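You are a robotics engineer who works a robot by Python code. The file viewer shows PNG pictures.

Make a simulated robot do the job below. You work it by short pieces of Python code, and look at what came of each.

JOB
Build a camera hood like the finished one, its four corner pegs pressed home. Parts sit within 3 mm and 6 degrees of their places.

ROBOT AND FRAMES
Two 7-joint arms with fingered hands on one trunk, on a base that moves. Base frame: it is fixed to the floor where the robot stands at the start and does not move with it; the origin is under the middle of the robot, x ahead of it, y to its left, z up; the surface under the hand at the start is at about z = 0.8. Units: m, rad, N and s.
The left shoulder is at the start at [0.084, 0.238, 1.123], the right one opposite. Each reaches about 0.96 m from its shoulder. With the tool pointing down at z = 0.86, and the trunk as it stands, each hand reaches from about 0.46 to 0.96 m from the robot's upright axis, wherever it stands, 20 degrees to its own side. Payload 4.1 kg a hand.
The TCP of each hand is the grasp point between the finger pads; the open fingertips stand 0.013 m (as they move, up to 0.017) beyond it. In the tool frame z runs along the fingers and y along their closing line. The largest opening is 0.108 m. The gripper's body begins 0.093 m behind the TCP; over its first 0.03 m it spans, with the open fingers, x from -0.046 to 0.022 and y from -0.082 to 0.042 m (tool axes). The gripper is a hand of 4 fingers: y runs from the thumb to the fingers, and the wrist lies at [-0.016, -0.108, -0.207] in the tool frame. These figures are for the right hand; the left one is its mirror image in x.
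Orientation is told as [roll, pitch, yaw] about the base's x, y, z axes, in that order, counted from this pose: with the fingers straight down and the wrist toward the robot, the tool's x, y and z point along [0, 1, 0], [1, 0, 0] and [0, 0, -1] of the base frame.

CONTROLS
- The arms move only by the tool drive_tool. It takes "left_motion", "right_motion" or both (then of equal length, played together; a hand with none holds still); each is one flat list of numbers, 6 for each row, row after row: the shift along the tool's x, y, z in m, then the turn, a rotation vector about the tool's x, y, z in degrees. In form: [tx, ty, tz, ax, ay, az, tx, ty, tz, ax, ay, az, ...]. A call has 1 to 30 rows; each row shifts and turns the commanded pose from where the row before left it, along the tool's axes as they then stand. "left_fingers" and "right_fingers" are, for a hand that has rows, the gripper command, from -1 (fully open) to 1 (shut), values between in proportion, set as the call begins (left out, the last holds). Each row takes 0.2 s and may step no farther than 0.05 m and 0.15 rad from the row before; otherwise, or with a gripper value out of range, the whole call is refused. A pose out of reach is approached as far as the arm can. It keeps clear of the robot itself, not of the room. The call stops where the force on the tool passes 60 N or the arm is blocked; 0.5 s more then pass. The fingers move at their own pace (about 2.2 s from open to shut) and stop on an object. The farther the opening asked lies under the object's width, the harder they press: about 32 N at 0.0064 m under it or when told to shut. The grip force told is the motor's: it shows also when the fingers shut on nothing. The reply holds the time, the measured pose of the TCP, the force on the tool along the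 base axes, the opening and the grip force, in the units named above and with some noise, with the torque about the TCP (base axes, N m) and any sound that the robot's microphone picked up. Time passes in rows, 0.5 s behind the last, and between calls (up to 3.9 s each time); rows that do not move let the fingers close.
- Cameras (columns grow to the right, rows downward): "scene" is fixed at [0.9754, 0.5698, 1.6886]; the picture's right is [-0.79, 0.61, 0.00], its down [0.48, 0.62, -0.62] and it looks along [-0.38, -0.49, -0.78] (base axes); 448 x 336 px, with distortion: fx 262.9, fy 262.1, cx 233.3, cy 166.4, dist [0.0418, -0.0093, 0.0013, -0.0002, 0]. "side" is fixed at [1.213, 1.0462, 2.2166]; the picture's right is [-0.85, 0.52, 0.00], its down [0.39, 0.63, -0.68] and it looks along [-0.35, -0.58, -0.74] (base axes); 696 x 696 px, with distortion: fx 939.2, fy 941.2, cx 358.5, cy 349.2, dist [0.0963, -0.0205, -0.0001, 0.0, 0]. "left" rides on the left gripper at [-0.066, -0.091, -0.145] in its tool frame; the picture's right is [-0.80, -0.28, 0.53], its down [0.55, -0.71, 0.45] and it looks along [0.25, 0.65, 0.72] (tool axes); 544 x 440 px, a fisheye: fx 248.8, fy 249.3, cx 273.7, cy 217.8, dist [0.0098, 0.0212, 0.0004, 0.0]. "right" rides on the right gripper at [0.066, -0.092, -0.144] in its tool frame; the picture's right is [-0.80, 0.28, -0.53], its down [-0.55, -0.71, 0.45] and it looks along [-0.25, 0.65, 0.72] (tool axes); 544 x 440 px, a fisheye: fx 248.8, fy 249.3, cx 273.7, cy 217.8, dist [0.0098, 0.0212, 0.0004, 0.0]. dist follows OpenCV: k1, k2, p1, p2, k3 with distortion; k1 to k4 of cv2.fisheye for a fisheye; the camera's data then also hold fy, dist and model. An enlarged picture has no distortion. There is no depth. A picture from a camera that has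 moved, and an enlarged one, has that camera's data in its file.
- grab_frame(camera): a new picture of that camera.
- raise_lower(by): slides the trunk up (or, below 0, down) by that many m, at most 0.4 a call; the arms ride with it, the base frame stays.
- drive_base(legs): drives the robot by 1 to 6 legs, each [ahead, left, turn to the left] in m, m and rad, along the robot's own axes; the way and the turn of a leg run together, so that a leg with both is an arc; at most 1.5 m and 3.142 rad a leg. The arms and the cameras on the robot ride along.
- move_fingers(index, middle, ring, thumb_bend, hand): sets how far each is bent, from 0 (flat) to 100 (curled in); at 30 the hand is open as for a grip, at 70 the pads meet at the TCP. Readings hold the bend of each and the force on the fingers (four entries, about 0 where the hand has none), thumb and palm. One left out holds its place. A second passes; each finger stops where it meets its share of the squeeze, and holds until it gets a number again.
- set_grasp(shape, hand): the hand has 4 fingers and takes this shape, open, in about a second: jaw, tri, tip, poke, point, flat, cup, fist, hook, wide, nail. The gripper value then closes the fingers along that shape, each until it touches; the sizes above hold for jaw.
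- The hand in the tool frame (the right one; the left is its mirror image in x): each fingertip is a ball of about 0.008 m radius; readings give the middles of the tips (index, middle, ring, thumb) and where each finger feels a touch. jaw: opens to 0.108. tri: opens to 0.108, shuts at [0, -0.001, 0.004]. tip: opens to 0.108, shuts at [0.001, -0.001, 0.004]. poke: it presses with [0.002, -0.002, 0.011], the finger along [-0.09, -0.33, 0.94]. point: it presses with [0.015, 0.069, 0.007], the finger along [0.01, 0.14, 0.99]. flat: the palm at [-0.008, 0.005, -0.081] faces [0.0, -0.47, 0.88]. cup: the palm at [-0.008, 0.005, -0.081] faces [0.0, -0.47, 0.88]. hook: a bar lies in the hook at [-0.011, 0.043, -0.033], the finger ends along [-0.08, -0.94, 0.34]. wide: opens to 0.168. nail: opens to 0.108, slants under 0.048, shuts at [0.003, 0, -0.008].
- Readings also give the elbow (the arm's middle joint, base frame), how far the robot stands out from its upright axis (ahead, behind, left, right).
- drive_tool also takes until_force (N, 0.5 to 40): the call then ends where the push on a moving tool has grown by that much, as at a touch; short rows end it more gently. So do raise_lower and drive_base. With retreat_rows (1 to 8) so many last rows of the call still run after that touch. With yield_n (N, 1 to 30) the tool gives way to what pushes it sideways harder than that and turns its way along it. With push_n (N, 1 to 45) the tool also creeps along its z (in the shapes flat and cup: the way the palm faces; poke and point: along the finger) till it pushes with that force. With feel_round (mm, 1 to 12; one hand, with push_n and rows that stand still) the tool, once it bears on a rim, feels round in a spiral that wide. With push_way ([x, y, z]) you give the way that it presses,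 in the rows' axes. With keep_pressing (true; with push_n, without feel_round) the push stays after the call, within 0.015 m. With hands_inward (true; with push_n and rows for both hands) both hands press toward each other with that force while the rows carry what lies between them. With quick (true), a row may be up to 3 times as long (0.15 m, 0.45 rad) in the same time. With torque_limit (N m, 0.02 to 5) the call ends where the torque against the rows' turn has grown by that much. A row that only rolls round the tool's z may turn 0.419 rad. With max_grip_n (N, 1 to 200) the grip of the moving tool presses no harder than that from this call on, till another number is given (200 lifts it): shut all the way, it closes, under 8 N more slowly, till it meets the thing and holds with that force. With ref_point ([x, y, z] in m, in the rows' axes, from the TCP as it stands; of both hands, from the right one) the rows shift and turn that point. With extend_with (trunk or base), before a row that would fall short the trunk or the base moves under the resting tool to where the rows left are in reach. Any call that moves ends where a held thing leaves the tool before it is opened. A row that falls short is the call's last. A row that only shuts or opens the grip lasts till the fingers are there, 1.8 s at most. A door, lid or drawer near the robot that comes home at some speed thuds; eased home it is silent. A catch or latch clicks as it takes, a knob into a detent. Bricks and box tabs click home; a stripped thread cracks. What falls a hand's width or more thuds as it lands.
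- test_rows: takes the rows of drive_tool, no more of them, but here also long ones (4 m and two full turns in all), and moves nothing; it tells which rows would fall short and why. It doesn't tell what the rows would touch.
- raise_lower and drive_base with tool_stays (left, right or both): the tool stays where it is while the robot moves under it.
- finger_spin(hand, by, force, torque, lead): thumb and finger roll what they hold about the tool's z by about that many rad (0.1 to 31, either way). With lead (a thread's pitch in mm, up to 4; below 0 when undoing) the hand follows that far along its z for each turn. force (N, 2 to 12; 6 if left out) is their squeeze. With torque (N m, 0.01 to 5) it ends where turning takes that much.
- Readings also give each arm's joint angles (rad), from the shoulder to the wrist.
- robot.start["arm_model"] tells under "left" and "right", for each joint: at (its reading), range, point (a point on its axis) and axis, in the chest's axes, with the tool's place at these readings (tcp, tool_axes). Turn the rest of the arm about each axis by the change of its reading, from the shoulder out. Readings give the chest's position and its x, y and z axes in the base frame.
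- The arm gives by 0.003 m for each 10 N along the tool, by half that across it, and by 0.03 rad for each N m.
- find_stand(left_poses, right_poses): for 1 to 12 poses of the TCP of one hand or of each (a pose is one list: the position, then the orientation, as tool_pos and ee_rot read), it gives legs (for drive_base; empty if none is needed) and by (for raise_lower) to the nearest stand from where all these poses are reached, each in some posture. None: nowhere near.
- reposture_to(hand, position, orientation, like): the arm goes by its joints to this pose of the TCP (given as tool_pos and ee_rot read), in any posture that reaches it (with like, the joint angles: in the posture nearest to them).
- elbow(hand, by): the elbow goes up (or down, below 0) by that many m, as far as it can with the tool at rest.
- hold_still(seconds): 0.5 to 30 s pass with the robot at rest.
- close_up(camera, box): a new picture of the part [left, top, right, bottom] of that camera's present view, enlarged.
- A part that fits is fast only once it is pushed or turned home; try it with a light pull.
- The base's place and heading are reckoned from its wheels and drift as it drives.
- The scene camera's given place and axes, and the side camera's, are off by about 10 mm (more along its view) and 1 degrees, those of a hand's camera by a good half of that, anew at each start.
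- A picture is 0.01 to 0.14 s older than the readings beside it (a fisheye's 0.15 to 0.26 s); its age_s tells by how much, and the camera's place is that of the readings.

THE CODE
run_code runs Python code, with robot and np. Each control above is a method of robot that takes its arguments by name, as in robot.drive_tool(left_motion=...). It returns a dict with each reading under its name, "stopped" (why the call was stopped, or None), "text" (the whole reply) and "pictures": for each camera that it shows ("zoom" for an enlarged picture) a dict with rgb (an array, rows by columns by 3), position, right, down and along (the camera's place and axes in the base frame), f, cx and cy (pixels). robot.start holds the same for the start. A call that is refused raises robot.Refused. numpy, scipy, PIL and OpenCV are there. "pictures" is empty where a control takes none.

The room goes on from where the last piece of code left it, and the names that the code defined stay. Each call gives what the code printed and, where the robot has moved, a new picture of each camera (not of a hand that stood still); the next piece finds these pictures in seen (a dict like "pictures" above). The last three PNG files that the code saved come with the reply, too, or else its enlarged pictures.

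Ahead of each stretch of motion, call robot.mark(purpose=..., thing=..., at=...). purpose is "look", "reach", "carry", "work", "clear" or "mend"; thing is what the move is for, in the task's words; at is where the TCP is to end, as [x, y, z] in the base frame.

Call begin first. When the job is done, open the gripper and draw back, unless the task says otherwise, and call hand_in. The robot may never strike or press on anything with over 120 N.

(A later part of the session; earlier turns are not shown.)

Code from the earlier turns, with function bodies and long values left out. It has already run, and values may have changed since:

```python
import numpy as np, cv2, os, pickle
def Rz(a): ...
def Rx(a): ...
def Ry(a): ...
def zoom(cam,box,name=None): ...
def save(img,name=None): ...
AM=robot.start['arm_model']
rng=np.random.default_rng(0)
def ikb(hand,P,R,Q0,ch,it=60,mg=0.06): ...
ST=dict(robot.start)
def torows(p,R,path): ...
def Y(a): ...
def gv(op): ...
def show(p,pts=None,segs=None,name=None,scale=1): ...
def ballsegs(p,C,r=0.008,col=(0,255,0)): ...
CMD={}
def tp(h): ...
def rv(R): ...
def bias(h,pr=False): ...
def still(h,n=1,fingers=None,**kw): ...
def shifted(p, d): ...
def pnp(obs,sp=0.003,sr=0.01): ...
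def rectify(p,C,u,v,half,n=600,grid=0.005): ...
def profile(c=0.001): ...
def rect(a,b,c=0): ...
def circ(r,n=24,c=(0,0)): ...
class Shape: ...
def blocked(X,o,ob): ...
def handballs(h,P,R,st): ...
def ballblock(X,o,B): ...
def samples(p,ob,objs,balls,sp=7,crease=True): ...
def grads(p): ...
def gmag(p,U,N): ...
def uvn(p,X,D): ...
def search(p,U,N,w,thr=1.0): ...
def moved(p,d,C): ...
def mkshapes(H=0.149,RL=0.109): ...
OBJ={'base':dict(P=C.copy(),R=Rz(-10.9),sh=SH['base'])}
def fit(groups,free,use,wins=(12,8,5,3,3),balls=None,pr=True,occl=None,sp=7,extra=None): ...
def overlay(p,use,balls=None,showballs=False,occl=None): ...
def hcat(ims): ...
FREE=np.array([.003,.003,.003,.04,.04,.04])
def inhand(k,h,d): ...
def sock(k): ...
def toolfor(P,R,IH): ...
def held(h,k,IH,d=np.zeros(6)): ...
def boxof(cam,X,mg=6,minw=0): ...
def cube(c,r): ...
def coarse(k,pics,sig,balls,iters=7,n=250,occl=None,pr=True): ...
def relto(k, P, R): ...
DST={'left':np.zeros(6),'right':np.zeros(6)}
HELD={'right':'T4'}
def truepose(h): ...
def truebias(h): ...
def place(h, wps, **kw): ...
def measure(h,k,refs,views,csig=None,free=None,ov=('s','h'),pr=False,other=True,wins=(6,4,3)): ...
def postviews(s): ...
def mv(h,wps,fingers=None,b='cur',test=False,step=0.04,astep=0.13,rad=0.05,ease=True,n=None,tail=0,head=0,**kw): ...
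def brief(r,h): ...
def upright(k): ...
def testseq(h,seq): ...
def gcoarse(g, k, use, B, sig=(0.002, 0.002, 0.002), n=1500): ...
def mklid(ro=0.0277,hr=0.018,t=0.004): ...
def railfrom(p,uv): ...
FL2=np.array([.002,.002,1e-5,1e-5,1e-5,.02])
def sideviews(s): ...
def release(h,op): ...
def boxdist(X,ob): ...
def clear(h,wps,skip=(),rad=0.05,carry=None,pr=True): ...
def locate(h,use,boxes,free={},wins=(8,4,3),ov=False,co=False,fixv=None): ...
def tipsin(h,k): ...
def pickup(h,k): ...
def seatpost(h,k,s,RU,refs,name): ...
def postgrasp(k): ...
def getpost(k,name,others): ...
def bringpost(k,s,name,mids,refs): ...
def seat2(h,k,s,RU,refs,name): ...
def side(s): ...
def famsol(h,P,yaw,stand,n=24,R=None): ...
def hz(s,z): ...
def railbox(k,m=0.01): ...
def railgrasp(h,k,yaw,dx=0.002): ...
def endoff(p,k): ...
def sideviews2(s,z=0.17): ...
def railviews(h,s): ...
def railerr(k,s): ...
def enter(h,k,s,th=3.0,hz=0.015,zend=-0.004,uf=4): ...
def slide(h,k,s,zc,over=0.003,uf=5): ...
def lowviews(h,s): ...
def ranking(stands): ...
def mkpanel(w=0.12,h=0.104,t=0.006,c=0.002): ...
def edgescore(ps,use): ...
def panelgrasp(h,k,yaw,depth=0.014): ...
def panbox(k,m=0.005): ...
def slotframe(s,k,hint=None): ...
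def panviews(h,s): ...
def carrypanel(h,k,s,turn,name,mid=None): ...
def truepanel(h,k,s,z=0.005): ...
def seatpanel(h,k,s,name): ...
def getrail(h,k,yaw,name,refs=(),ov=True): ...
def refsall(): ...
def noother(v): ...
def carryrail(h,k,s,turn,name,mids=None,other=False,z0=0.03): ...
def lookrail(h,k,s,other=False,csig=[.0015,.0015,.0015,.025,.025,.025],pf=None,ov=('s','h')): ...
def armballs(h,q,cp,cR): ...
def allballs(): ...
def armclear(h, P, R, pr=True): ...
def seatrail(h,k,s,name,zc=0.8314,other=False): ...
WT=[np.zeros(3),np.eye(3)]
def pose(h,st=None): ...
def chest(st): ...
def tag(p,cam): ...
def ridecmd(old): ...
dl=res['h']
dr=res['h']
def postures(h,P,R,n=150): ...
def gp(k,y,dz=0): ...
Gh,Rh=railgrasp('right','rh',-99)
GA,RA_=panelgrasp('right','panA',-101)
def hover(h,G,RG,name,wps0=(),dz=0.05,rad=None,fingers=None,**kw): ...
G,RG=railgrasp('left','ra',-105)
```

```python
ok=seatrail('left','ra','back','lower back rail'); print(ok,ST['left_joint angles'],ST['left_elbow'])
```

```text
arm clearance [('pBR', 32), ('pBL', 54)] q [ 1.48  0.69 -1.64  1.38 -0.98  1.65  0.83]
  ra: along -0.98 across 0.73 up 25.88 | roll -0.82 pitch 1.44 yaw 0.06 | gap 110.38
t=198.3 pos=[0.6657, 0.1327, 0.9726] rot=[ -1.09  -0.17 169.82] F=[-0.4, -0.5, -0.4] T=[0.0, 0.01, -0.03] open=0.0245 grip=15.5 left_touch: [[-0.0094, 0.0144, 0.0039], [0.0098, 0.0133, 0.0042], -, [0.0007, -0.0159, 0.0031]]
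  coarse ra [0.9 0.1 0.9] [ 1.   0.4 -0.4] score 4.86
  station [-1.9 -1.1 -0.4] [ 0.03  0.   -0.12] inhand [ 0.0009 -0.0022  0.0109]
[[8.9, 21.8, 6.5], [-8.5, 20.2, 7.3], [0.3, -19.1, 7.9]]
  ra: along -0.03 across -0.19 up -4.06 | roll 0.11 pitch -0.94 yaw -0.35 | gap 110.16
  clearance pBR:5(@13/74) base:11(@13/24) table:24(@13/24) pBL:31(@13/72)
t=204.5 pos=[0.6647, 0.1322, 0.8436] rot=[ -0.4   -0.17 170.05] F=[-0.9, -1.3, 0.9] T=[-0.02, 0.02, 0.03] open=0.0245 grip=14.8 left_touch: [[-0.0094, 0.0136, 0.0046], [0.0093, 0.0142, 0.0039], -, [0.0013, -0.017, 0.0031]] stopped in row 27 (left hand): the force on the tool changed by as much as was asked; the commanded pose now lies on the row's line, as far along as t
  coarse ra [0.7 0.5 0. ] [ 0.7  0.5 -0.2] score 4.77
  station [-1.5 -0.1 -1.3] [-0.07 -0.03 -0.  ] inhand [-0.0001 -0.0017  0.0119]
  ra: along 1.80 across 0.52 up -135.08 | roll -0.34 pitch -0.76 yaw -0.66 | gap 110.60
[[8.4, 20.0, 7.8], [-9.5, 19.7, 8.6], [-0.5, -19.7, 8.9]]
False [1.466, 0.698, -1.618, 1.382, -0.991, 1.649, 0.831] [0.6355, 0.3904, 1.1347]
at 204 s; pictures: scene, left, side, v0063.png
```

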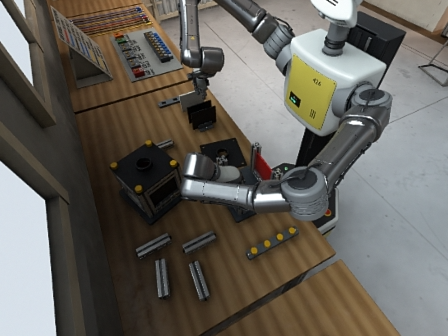

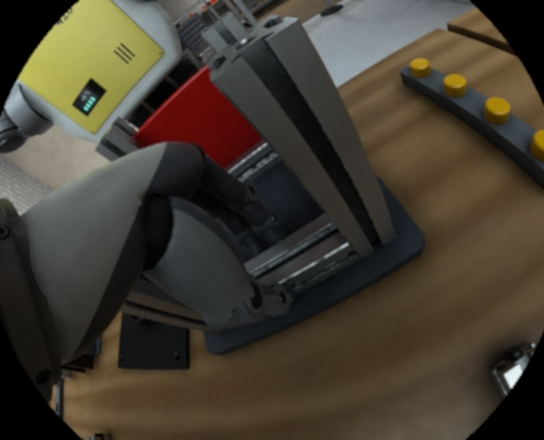

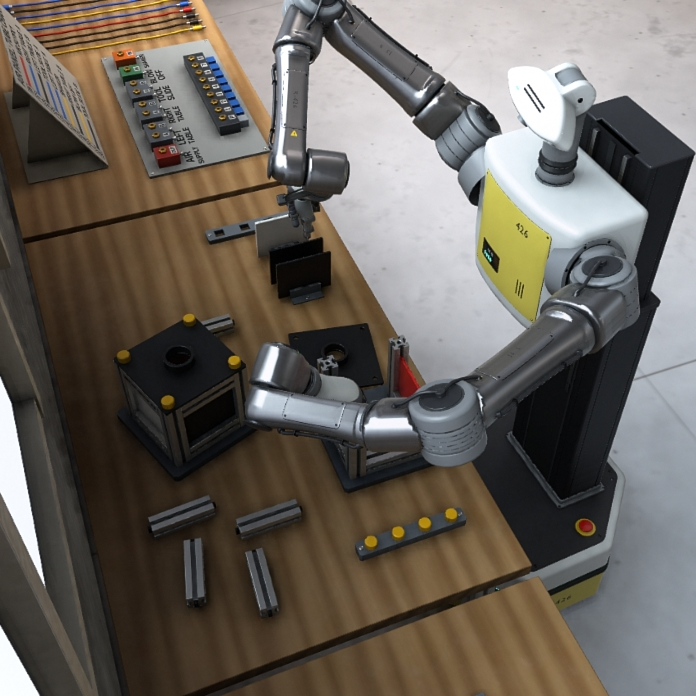

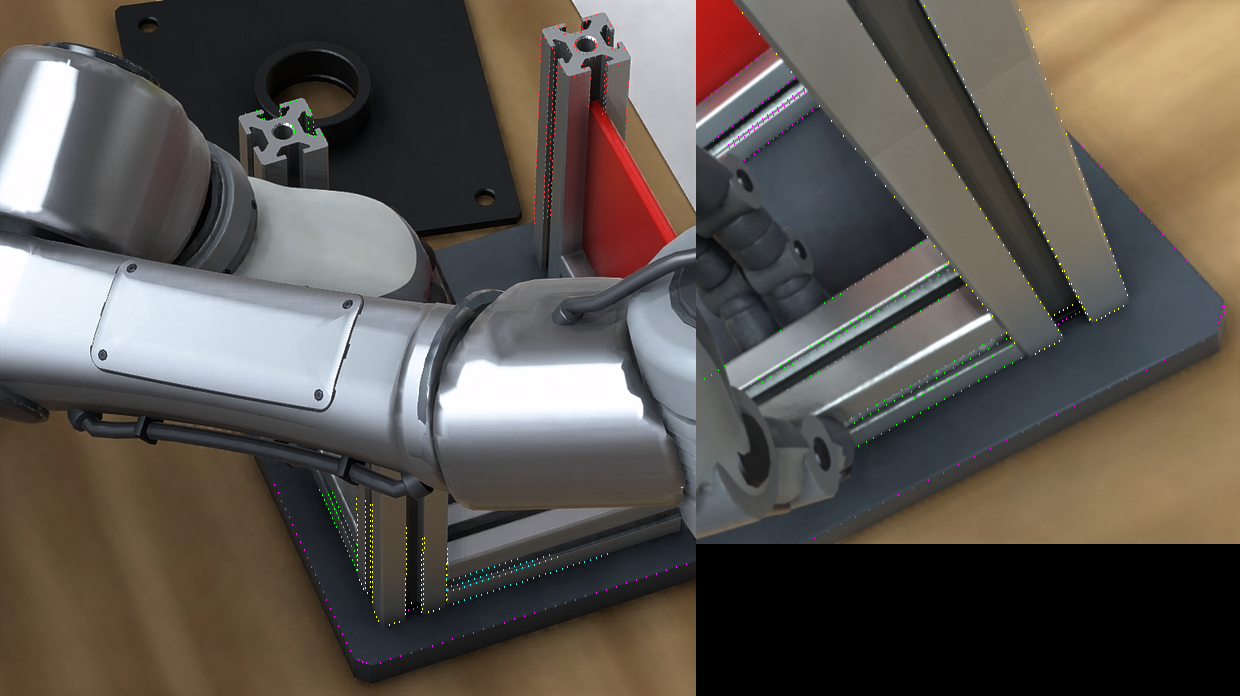

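```python
P,R=truepose('left')
robot.mark(purpose='clear',thing='lower back rail',at=list(map(float,P+[0,0,0.17])))
ok=release('left',0.046); assert ok
HELD.pop('left'); OBJ['lo_back']=OBJ.pop('ra')
def nominal(k,s,z):
    Cs,Rs,gap=slotframe(s,k); OBJ[k]['P']=np.r_[side(s)[:2],z]; OBJ[k]['R']=Rs
nominal('lo_back','back',0.8314)
G,RG=railgrasp('left','re',-15)
wps=[(P+[0,0,0.175],R),(np.array([0.80,0.24,1.0]),Y(-105)),(G+[-0.01,0,0.10],RG),(G+[0,0,0.06],RG)]; rad=[0.025,0.06,0.03]
c=clear('left',wps,rad=rad); assert c>0.001 and mv('left',wps,test=True,rad=rad,astep=0.136)
mv('left',[(P+[0,0,0.12],R)],step=0.03,ease=False)
robot.mark(purpose='reach',thing='upper left rail',at=list(map(float,G)))
mv('left',wps,rad=rad,astep=0.136); print(ST['left_joint angles'],ST['left_elbow'])
def hgrasp():
    G,RG=railgrasp('right','rh',-99); c=G+RG@np.array([0,-0.0015,0.0035]); c[2]=OBJ['rh']['P'][2]+0.0085; R=RG@Rx(8); return c-R@np.array([0,-0.0015,0.0035]),R
G,RG=hgrasp()
P,R=truepose('right')
wps=[(G+[-0.02,-0.01,0.11],RG),(G+[0,0,0.05],RG),(G,RG)]
clear('right',wps,skip=('rh',),rad=[0.04,0.01]); armclear('right',G,RG); mv('right',wps,test=True)
GA,RA_=panelgrasp('right','panA',-101)
testseq('right',[(GA,RA_),(GA+[0,0,0.18],RA_),(hz('left',1.09),Y(-101)),(hz('left',0.93),Y(-101)),(hz('left',1.02),Y(-101))])
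```

```text
t=206.2 pos=[0.6649, 0.1322, 0.8434] rot=[ -0.4   -0.17 170.05] F=[1.0, -0.5, 0.1] T=[-0.03, -0.02, 0.01] open=0.0466 grip=0.1 left_mean force: [-0.31, -0.09, 0.45]
  released True [0.0, 0.0, 0.1, 0.0, 0.0, 0.0]
  clearance lo_back:5(@0/0) pBR:7(@0/73) base:23(@0/24) pBL:30(@34/24)
30 rows: left hand would fall short: row 28 (row 28: joint 3, 7 at its end (1 is at the shoulder); short by 0.005 m and 0.07 rad; another posture of the arm reaches the last pose; with extend_with the robot looks for a place from which the rows are in reach)
Traceback (most recent call last):
  File "code81", line 11, in <module>
    c=clear('left',wps,rad=rad); assert c>0.001 and mv('left',wps,test=True,rad=rad,astep=0.136)
                                        ^^^^^^^^^^^^^^^^^^^^^^^^^^^^^^^^^^^^^^^^^^^^^^^^^^^^^^^^
AssertionError
at 206 s; pictures: scene, left, side
```

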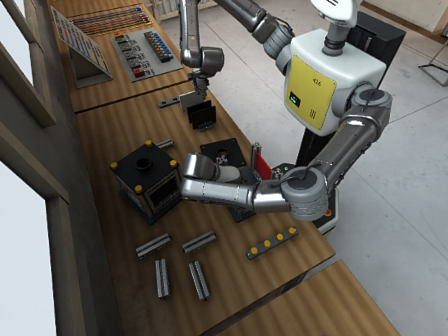

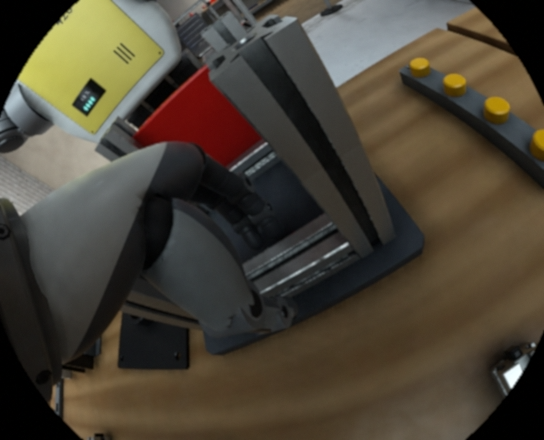

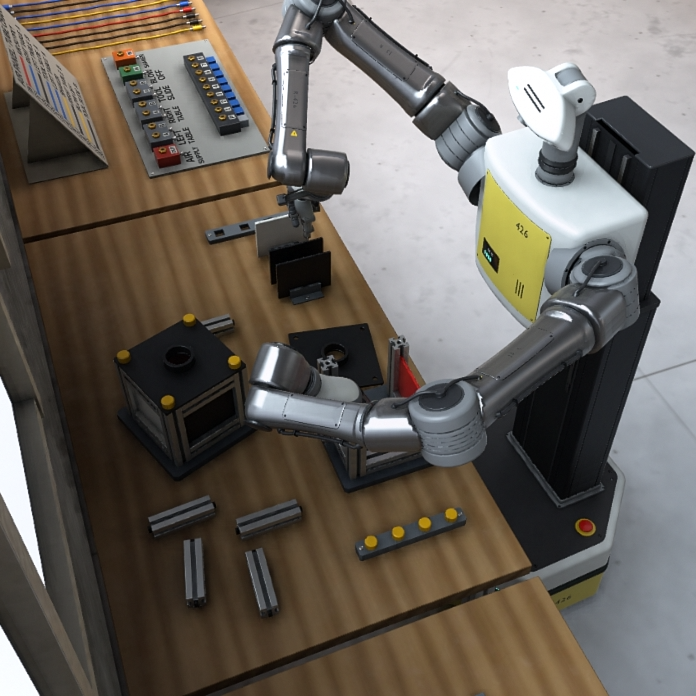

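```python
P,R=truepose('left'); G,RG=railgrasp('left','rb',-100)
wps=[(P+[0,0,0.175],R),(np.array([0.78,0.18,1.01]),Y(-140)),(G+[0,0,0.09],RG),(G+[0,0,0.05],RG)]; rad=[0.025,0.06,0.03]
c=clear('left',wps,rad=rad); assert c>0.001 and mv('left',wps,test=True,rad=rad)
mv('left',[(P+[0,0,0.12],R)],step=0.03,ease=False)
robot.mark(purpose='reach',thing='upper rail',at=list(map(float,G)))
mv('left',wps,rad=rad); print(ST['left_joint angles'],ST['left_elbow'])
def hgrasp():
    G,RG=railgrasp('right','rh',-99); c=G+RG@np.array([0,-0.0015,0.0035]); c[2]=OBJ['rh']['P'][2]+0.0085; R=RG@Rx(8); return c-R@np.array([0,-0.0015,0.0035]),R
G,RG=hgrasp()
wps=[(G+[-0.02,-0.01,0.11],RG),(G+[0,0,0.05],RG),(G,RG)]
clear('right',wps,skip=('rh',),rad=[0.04,0.01]); armclear('right',G,RG); mv('right',wps,test=True)
GA,RA_=panelgrasp('right','panA',-101)
testseq('right',[(GA,RA_),(GA+[0,0,0.18],RA_),(hz('left',1.09),Y(-101)),(hz('left',0.93),Y(-101)),(hz('left',1.02),Y(-101))])
```

```text
clearance lo_back:5(@0/0) pBR:7(@0/73) base:23(@0/24) pBL:31(@0/72)
20 rows: every row is in reach
t=207.7 pos=[0.6634, 0.1311, 0.9637] rot=[ -0.4   -0.17 170.05] F=[0.2, -0.1, -0.8] T=[0.04, 0.0, -0.01] open=0.0466 grip=0.0
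t=211.5 pos=[0.8608, 0.2062, 0.8816] rot=[ -0.34  -0.11 -99.64] F=[-0.2, 0.1, 0.4] T=[0.04, 0.0, 0.03] open=0.0466 grip=0.1
[1.426, 0.922, -1.656, 1.026, -0.607, 1.15, 1.599] [0.6065, 0.4722, 1.147]
  clearance table:11(@33/24) model:16(@33/85) panA:47(@8/42) panB:59(@8/42)
  arm clearance [('model', 32), ('rh', 124)] q [ 1.74  0.85 -2.07  1.36 -1.48  1.35 -0.77]
10 rows: every row is in reach
right hand would fall short: row 3, 4 (row 3: the arm would meet the robot's body; short by 0.047 m and 0.0 rad; another posture of the arm reaches the last pose; with extend_with the robot looks for a place from which the rows are in reach)
at 211 s; pictures: scene, left, side
```

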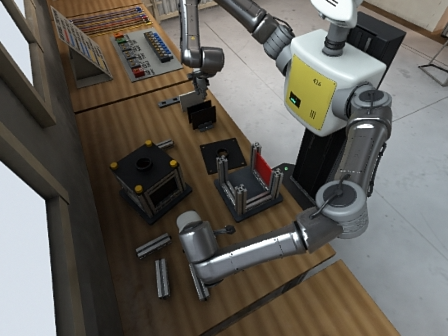

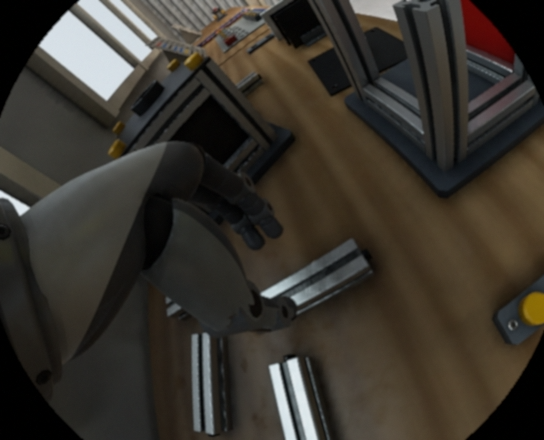

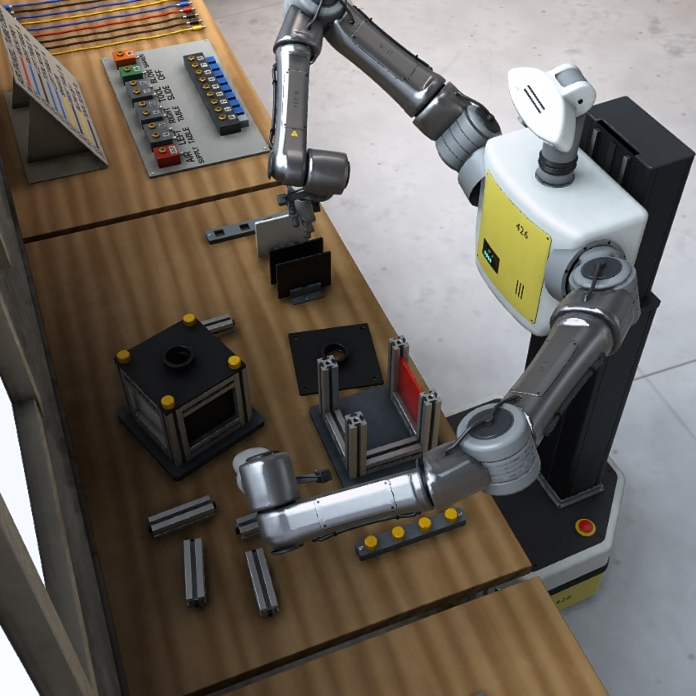

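```python
def test2(seqs):
    a={}
    for h,seq in seqs.items():
        b=truebias(h); p,R=CMD[h]; a[h+'_motion']=torows(p,R,[(np.array(x,float)-b[0],b[1].T@Q) for x,Q in seq])
    print([l for l in robot.test_rows(**a)['text'].split('\n') if 'fingertips' not in l])
rs=[(GA+[0,0,0.18],RA_),(hz('left',1.08),Y(-101)),(hz('left',0.93),Y(-101)),(hz('left',1.02),Y(-101))]
for nm,lp in {'far left':((0.6,0.65,1.0),Y(-60)),'over e':(gp('re',-15,0.06)),'over e -45':(gp('re',-15,0.06)[0],Y(-45)),'over d':gp('rd',-22,0.06),'pegs':((0.7,0.45,0.95),Y(-60))}.items():
    print(nm); test2({'right':rs,'left':[lp]*4})
```

```text
far left
["right hand would fall short: row 2, 3 (row 2: the arm would meet the robot's body; short by 0.025 m and 0.0 rad; another posture of the arm reaches the last pose; with extend_with the robot looks for a place from which the rows are in reach)"]
over e
["right hand would fall short: row 2, 3 (row 2: the arm would meet the robot's body; short by 0.025 m and 0.0 rad; another posture of the arm reaches the last pose; with extend_with the robot looks for a place from which the rows are in reach)"]
over e -45
["right hand would fall short: row 2, 3 (row 2: the arm would meet the robot's body; short by 0.024 m and 0.0 rad; another posture of the arm reaches the last pose; with extend_with the robot looks for a place from which the rows are in reach)"]
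over d
["right hand would fall short: row 2, 3, 4 (row 2: the arm would meet the robot's body; short by 0.025 m and 0.0 rad; another posture of the arm reaches the last pose; with extend_with the robot looks for a place from which the rows are in reach)"]
pegs
["right hand would fall short: row 2, 3 (row 2: the arm would meet the robot's body; short by 0.024 m and 0.0 rad; another posture of the arm reaches the last pose; with extend_with the robot looks for a place from which the rows are in reach)"]
at 211 s; pictures: scene, side
```

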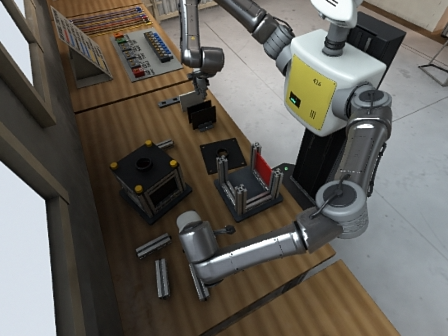

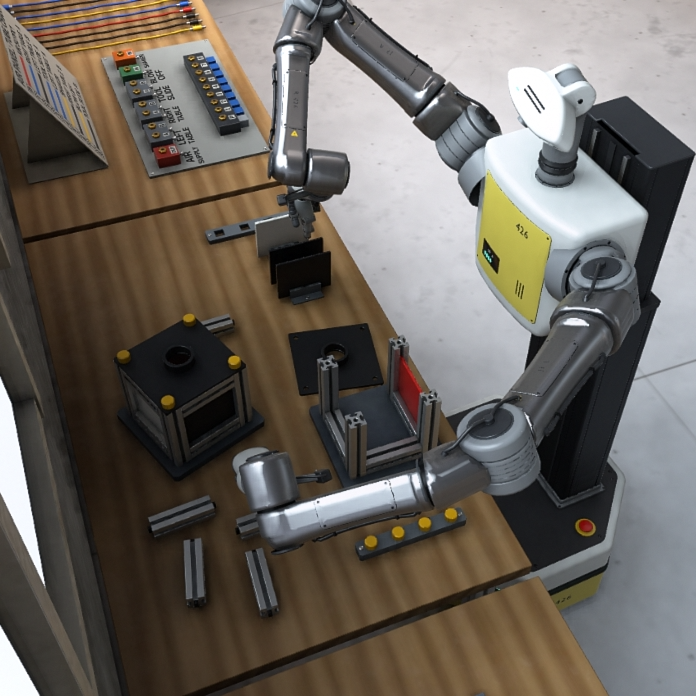

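```python
testseq('right',[(GA,RA_),(GA+[0,0,0.17],RA_),(np.array([0.57,-0.02,1.09]),Y(-11)),(hz('left',1.09),Y(79)),(hz('left',0.93),Y(79)),(hz('left',1.02),Y(79)),(np.array([0.57,-0.02,1.02]),Y(-11)),(GA+[0,-0.05,0.05],RA_)])
testseq('right',[(GA,RA_),(GA+[0,0,0.17],RA_),(hz('back',1.09),Y(-11)),(hz('back',0.93),Y(-11)),(hz('back',1.02),Y(-11)),(GA+[-0.03,-0.15,0.05],RA_),(GA+[-0.03,-0.15,0.0],RA_),(GA+[-0.03,-0.15,0.17],RA_),(hz('right',1.09),Y(-101)),(hz('right',0.93),Y(-101))])
```

```text
right hand would fall short: row 4, 5, 6 (row 4: joint 7 at its end (1 is at the shoulder); short by 0.016 m and 0.105 rad; another posture of the arm reaches the last pose; with extend_with the robot looks for a place from which the rows are in reach)
every row is in reach
at 211 s; pictures: scene, side
```

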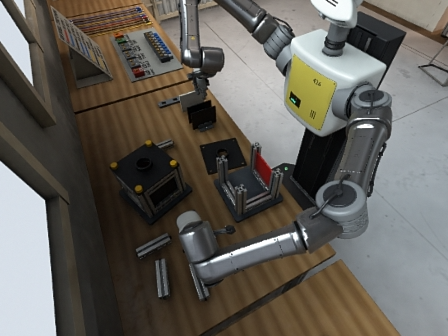

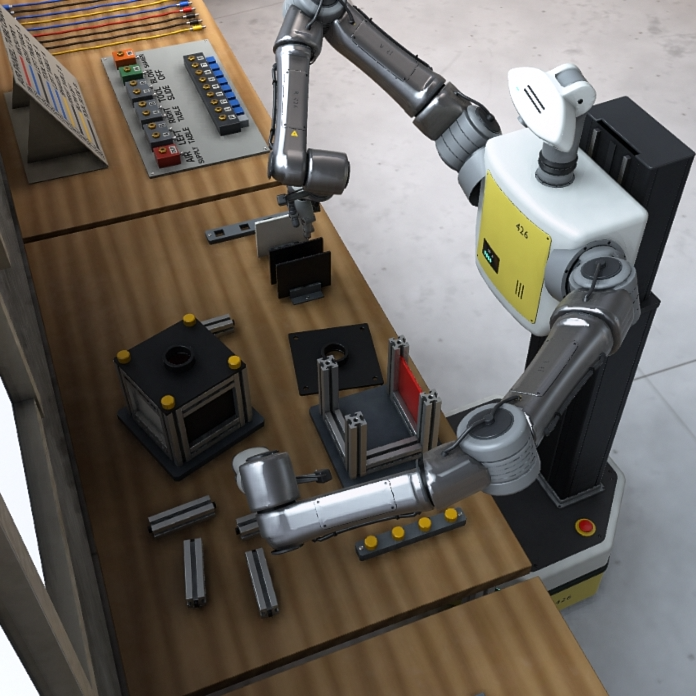

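```python
for b in (-25,-15,15,25):
    L=Ry(b); print(b)
    testseq('right',[(GA,RA_@L),(GA+[0,0,0.17],RA_@L),(np.array([0.57,-0.02,1.09]),Y(-11)@L),(hz('left',1.09),Y(79)@L),(hz('left',0.93),Y(79)@L),(hz('left',1.02),Y(79)@L),(np.array([0.57,-0.02,1.02]),Y(-11)),(GA+[0,-0.05,0.05],RA_)])
GL,RL_=panelgrasp('left','panA',-101)
ls=[(np.array([0.7,0.1,1.04]),RL_),(GL+[0,0,0.12],RL_),(GL,RL_),(GL+[0,0,0.18],RL_),(hz('left',1.09),Y(-101)),(hz('left',0.93),Y(-101))]
test2({'left':ls,'right':[((0.55,-0.55,1.0),Y(-60))]*6})
```

```text
-25
every row is in reach
-15
right hand would fall short: row 4 (row 4: joint 7 at its end (1 is at the shoulder); short by 0.005 m and 0.035 rad; another posture of the arm reaches the last pose; with extend_with the robot looks for a place from which the rows are in reach)
15
right hand would fall short: row 4, 5, 6 (row 4: joint 7 at its end (1 is at the shoulder); short by 0.019 m and 0.122 rad; another posture of the arm reaches the last pose; with extend_with the robot looks for a place from which the rows are in reach)
25
right hand would fall short: row 4, 5, 6, 7 (row 4: joint 7 at its end (1 is at the shoulder); short by 0.019 m and 0.122 rad; another posture of the arm reaches the last pose; with extend_with the robot looks for a place from which the rows are in reach)
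['every row is in reach']
at 211 s; pictures: scene, side
```

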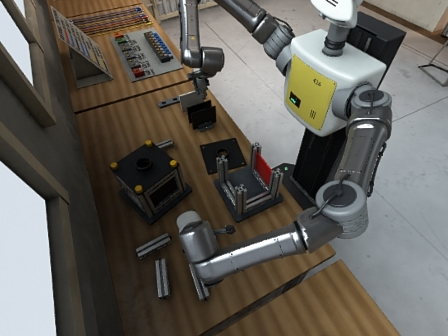

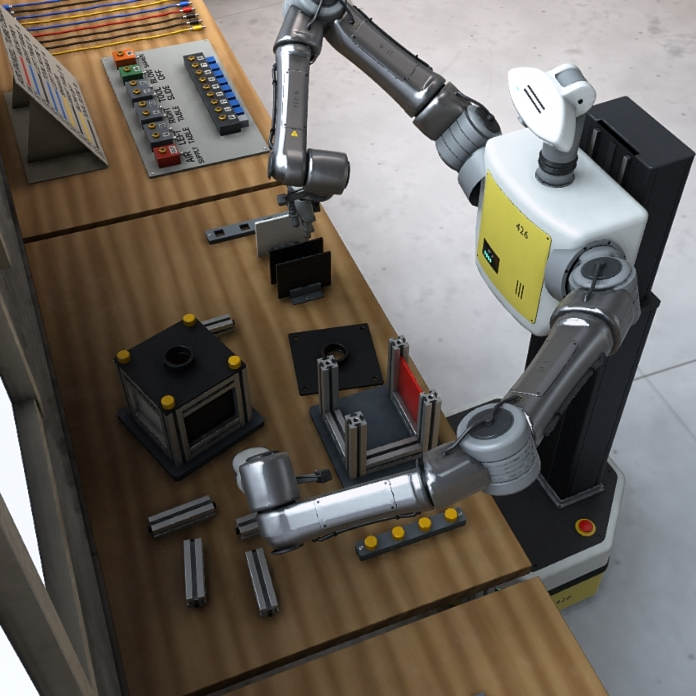

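```python
G,RG=hgrasp()
robot.mark(purpose='reach',thing='lower right rail',at=list(map(float,G)))
mv('right',[(G+[-0.02,-0.01,0.10],RG),(G+[0,0,0.045],RG)],rad=0.04,fingers=gv(0.047))
ps,res=locate('right',['rh','lid'],[railbox('rh'),cube(OBJ['lid']['P']+[0.03,-0.06,0],[.04,.02,0.0])],co=True,free={'rh':FL2*0.4},fixv=railbox('rh'),ov=True)
G,RG=hgrasp(); print(DST['right'][:3]*1000,(G-truepose('right')[0])*1000)
z=zoom('side',[150,215,290,355]); P,R=truepose('right')
segs=ballsegs(z,P+R@np.array([0.07,-0.097,-0.152]),0.024)+ballsegs(z,P+R@np.array([0.04,-0.095,-0.17]),0.018)
show(z,segs=segs); clear('right',[(G,RG)],skip=('rh',))
```

```text
t=213.6 pos=[0.7566, -0.2704, 0.8711] rot=[ -0.23   8.02 -98.78] F=[0.2, 0.7, 0.5] T=[-0.01, 0.01, 0.0] open=0.0473 grip=0.1
  gcoarse [-3.1 -2.   5.5] 5.21
  h d [-3.8  -2.58  3.78] [ 0.07  0.11 -0.1 ] sd [0.34 0.3  0.48] [0.15 0.14 0.06]
  c d [-0.02  0.13 -0.12] [0. 0. 0.] sd [0.29 0.26 0.26] [0. 0. 0.]
  rh d [-0.11 -0.04  0.  ] [ 0.   -0.    0.09] sd [0.2  0.13 0.  ] [0.   0.   0.15]
   h0/rh:203/206~0.4 h1/lid:29/29~0.1 s0/rh:137/143~0.1 c0/rh:67/68~0.4 c0/lid:9/9~0.3
[-3.797  -2.5799  3.7804] [  1.3981   3.7842 -46.1232]
  clearance table:9(@4/42) model:16(@4/85) panA:129(@4/72) panB:142(@4/72)
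at 214 s; pictures: scene, right, side, v0064.png, v0065.png
```

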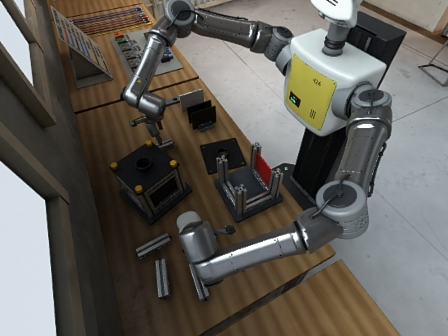

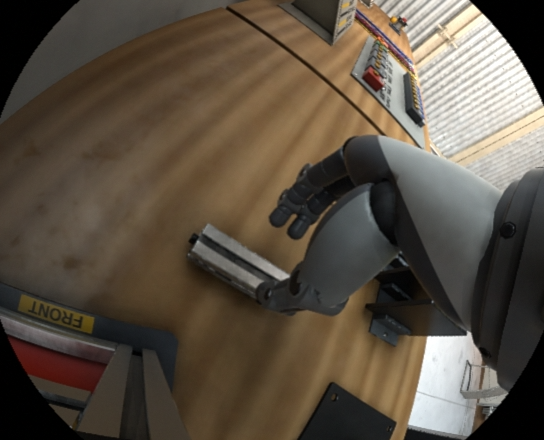

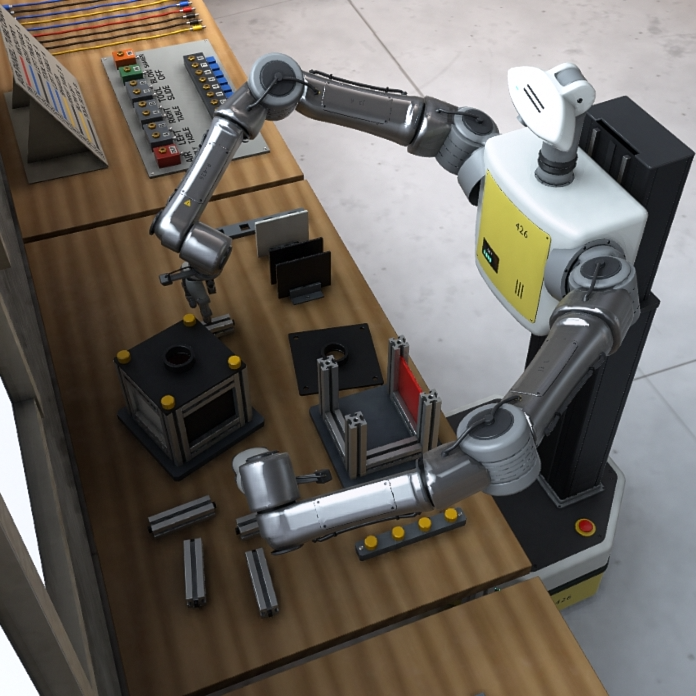

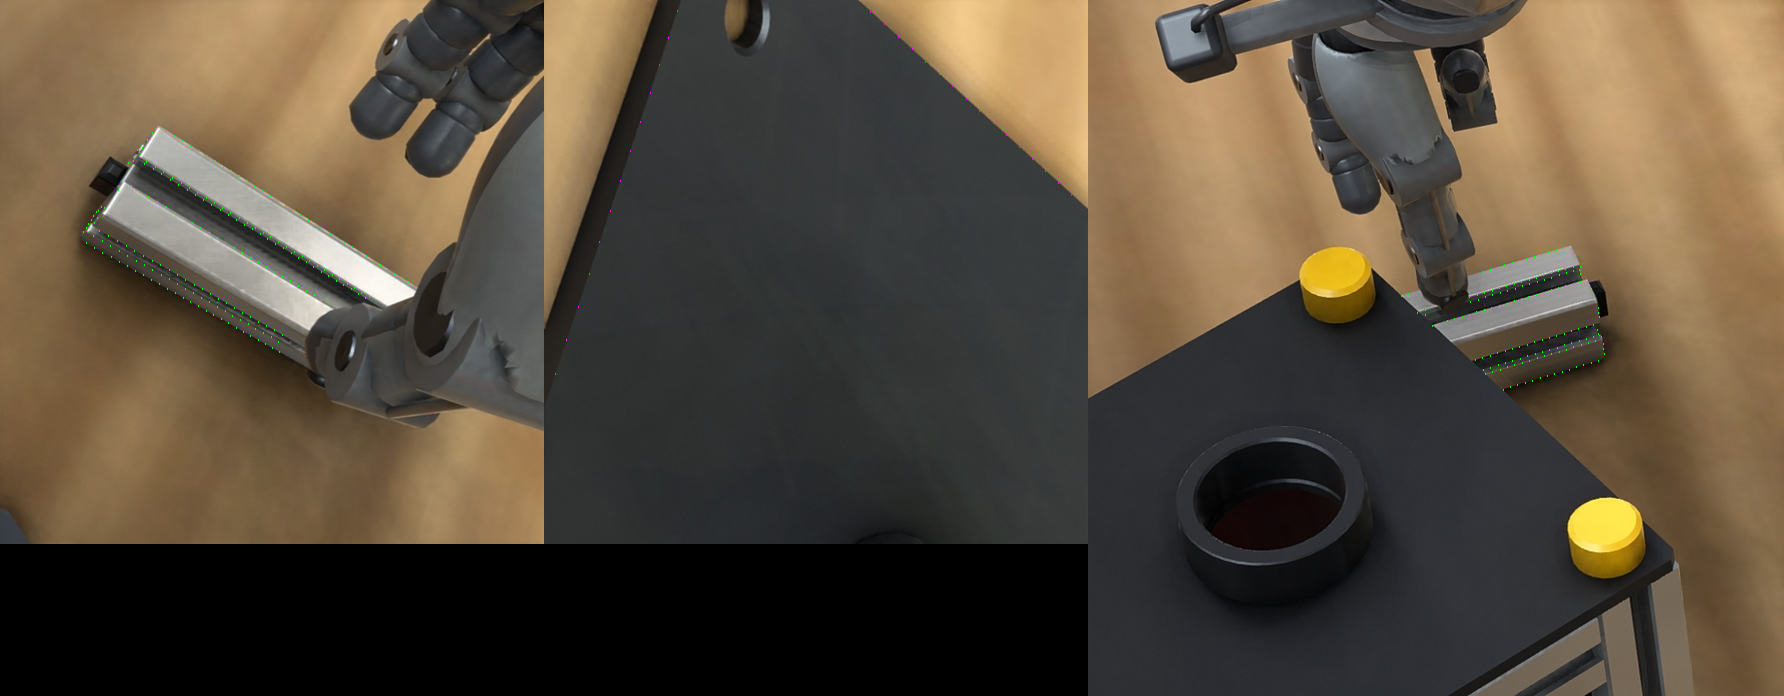

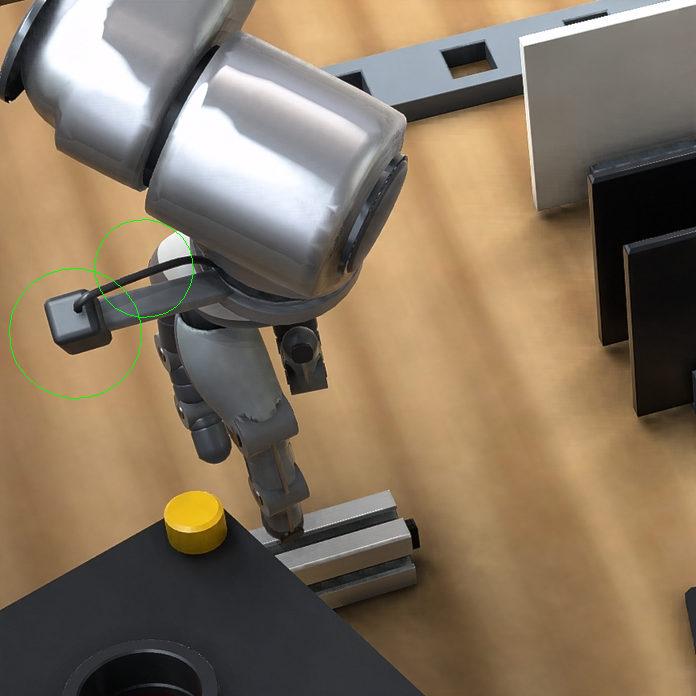

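```python
G=G+[0,0,0.001]
mv('right',[(G+[0,0,0.021],RG),(G,RG)],step=0.018,rad=0.008)
still('right',4,fingers=1,max_grip_n=15)
ps,res=locate('right',['rh','model'],[railbox('rh'),[0,270,180,400]],free={'rh':FREE*np.array([.5,.5,.2,2,.3,1])},fixv=railbox('rh'))
t=tipsin('right','rh'); print(t,ST['right_finger forces'],rv(OBJ['rh']['R']))
save(hcat([overlay(p,['rh'],allballs()) for p in ps['h'][:1]+ps['s']]))
assert ST['right_opening']>0.021 and t[:,2].max()<14
pickup('right','rh')
e,a=carryrail('right','rh','right',0,'lower right rail',mids=lambda P,R,Ph,Rh:[(P+[-0.07,-0.0,0.15],R),(Ph+[0.01,-0.10,0.035],Rh)],other=True)
print(ST['right_joint angles'],ST['right_elbow'])
```

```text
t=215.0 pos=[0.7583, -0.265, 0.8275] rot=[  0.23   7.91 -98.26] F=[0.7, 0.1, -0.3] T=[0.01, -0.01, 0.0] open=0.0473 grip=0.1
t=217.1 pos=[0.7579, -0.2653, 0.8277] rot=[  0.23   7.91 -98.26] F=[0.4, 0.9, 0.1] T=[-0.02, 0.03, 0.02] open=0.0262 grip=15.1 right_mean force: [0.09, -0.2, 0.18] right_touch: [[0.0096, 0.0136, 0.0044], [-0.0105, 0.0148, 0.0044], -, [-0.001, -0.0169, 0.0025]]
[[ 12.4 -20.8   5.1]
 [ -8.2 -21.1   4.5]
 [  1.1  19.2  10.5]] [6.2, 7.3, 0.1, 0.1, 13.5, 0.0] [ 1.1765 -0.2465 -8.0305]
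  clearance table:9(@0/87) pBR:11(@53/191) pFR:11(@53/87) model:18(@0/85)
16 rows: every row is in reach
t=220.8 pos=[0.5883, 0.0751, 1.004] rot=[   0.11    6.7  -101.41] F=[-0.7, -0.3, -1.1] T=[0.01, -0.02, -0.01] open=0.0265 grip=15.2 right_touch: [[0.0103, 0.0137, 0.0041], [-0.0099, 0.0145, 0.0048], -, [-0.0012, -0.0166, 0.0016]]
  coarse rh [ 0.5 -0.4 -1. ] [ 0.7 -1.3 -0.3] score 5.33
  station [-1.  -2.1  1.4] [-0.04 -0.05 -0.11] inhand [-0.0015 -0.0014  0.0113]
[[12.2, -20.5, 5.6], [-8.4, -21.0, 5.5], [0.9, 19.5, 10.3]]
  rh: along 2.87 across 2.04 up 28.94 | roll 1.13 pitch -1.23 yaw -1.03 | gap 110.12
[2.189, 0.421, -1.836, 1.632, -0.97, 1.618, -0.124] [0.5204, -0.137, 1.3624]
at 221 s; pictures: scene, right, side, v0066.png, v0067.png
```

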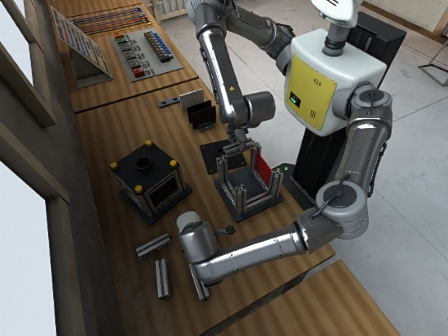

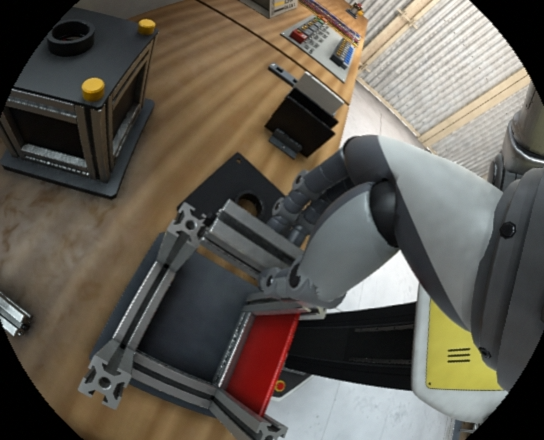

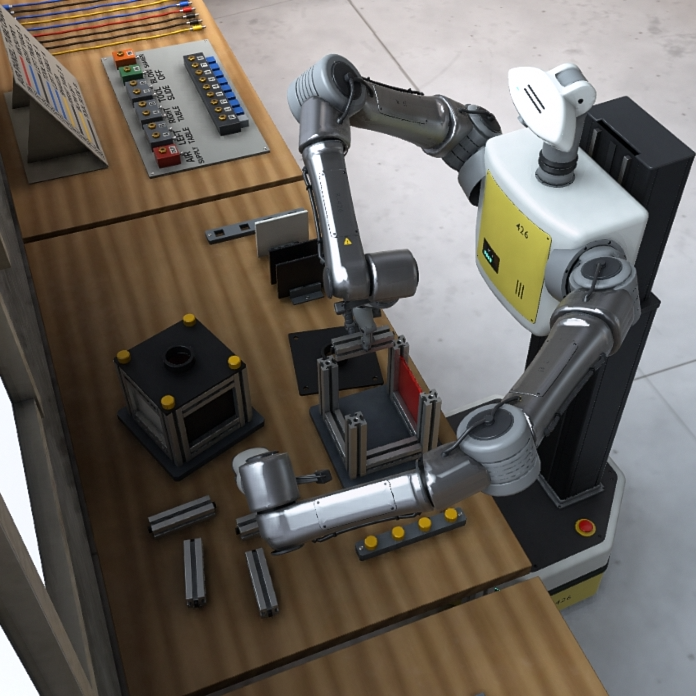

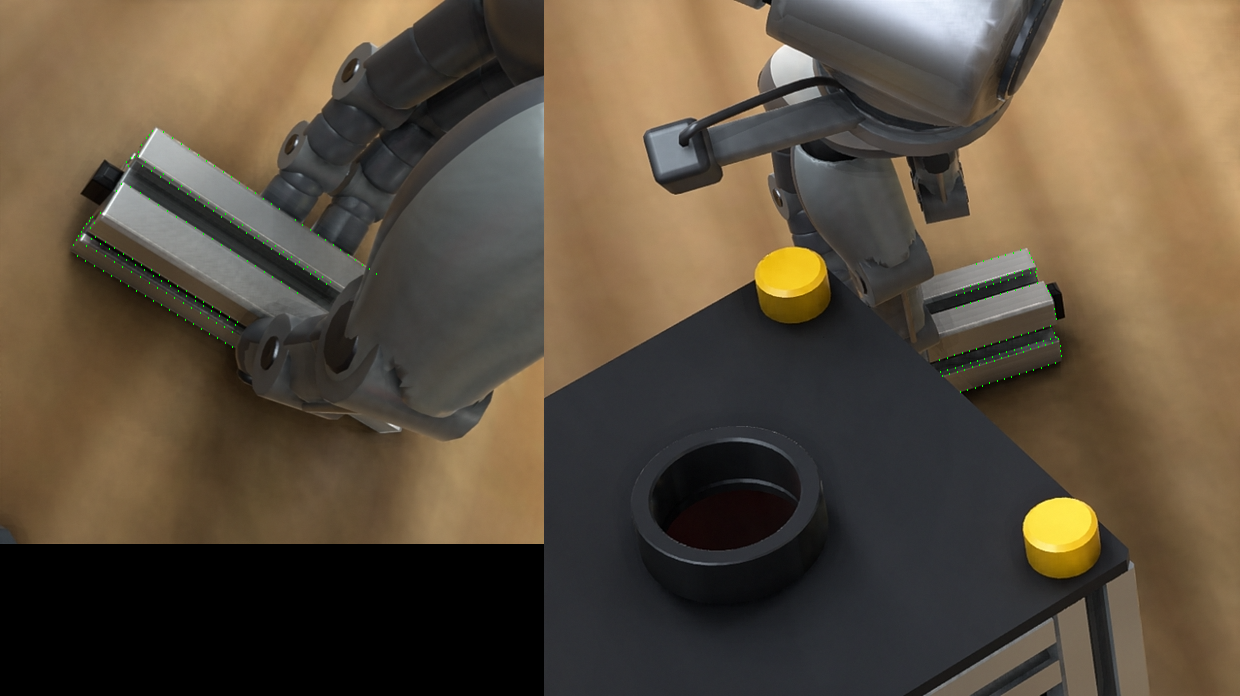

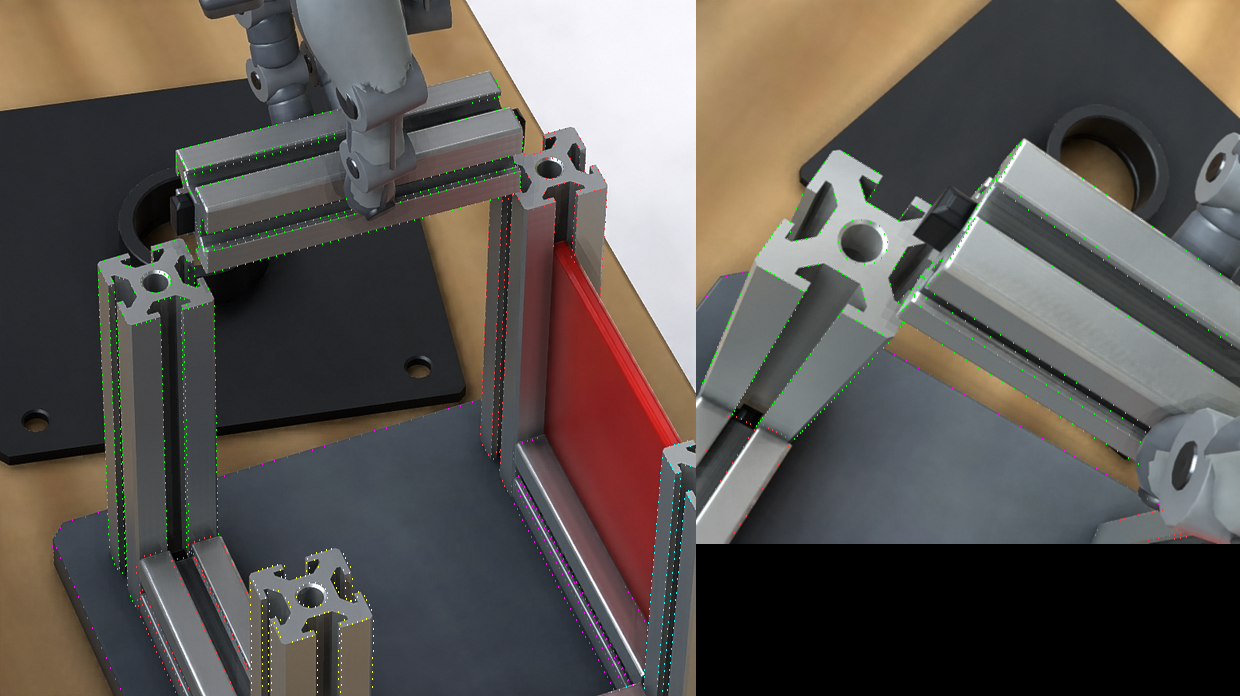

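```python
ok=seatrail('right','rh','right','lower right rail',other=True); print(ok,ST['right_joint angles'],ST['right_elbow'])
```

```text
arm clearance [('pFR', 29), ('pn_front', 39)] q [ 1.97  0.24 -1.97  1.6  -1.12  1.42 -0.04]
  rh: along 2.87 across 2.04 up 28.94 | roll 1.13 pitch -1.23 yaw -1.03 | gap 110.12
t=224.1 pos=[0.5859, 0.0728, 0.9702] rot=[  -1.03    5.5  -100.61] F=[-0.6, 0.0, -1.3] T=[0.0, 0.01, -0.02] open=0.0254 grip=14.9 right_touch: [[0.0097, 0.014, 0.0044], [-0.0093, 0.0131, 0.0049], -, [-0.0012, -0.0176, 0.0021]]
  coarse rh [-0.3 -0.2 -0.3] [ 0. -0.  0.] score 5.36
  station [-0.9 -1.   0.7] [ 0.04 -0.21 -0.06] inhand [-0.0016 -0.0013  0.0115]
[[12.3, -20.5, 5.7], [-8.3, -20.9, 5.5], [1.0, 19.5, 10.7]]
  rh: along 0.45 across 0.25 up -5.75 | roll -0.17 pitch -0.15 yaw 0.11 | gap 110.20
  clearance pFR:9(@13/74) base:10(@13/42) table:23(@13/42) pn_front:23(@13/74)
t=230.3 pos=[0.5863, 0.0716, 0.8433] rot=[  -1.6     5.56 -100.61] F=[-0.8, 0.0, 0.2] T=[-0.04, 0.02, -0.01] open=0.0271 grip=14.5 right_touch: [[0.0088, 0.0133, 0.0043], [-0.0091, 0.0135, 0.0038], -, [-0.0015, -0.0174, 0.0026]] stopped in row 27 (right hand): the force on the tool changed by as much as was asked; the commanded pose now lies on the row's line, as far along as 
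  coarse rh [-0.7 -0.1  0.8] [-0.5 -0.4 -0.1] score 4.26
  station [-1.3 -1.2 -0.6] [-0.15 -0.08  0.07] inhand [-0.0016 -0.0023  0.0101]
  rh: along 1.00 across -0.31 up -132.45 | roll -0.46 pitch -0.10 yaw -0.24 | gap 110.94
[[11.4, -22.0, 3.7], [-7.2, -21.7, 4.9], [0.4, 18.2, 10.7]]
False [1.965, 0.248, -1.963, 1.599, -1.124, 1.426, -0.044] [0.5643, -0.1048, 1.2627]
at 230 s; pictures: scene, right, side, v0068.png
```

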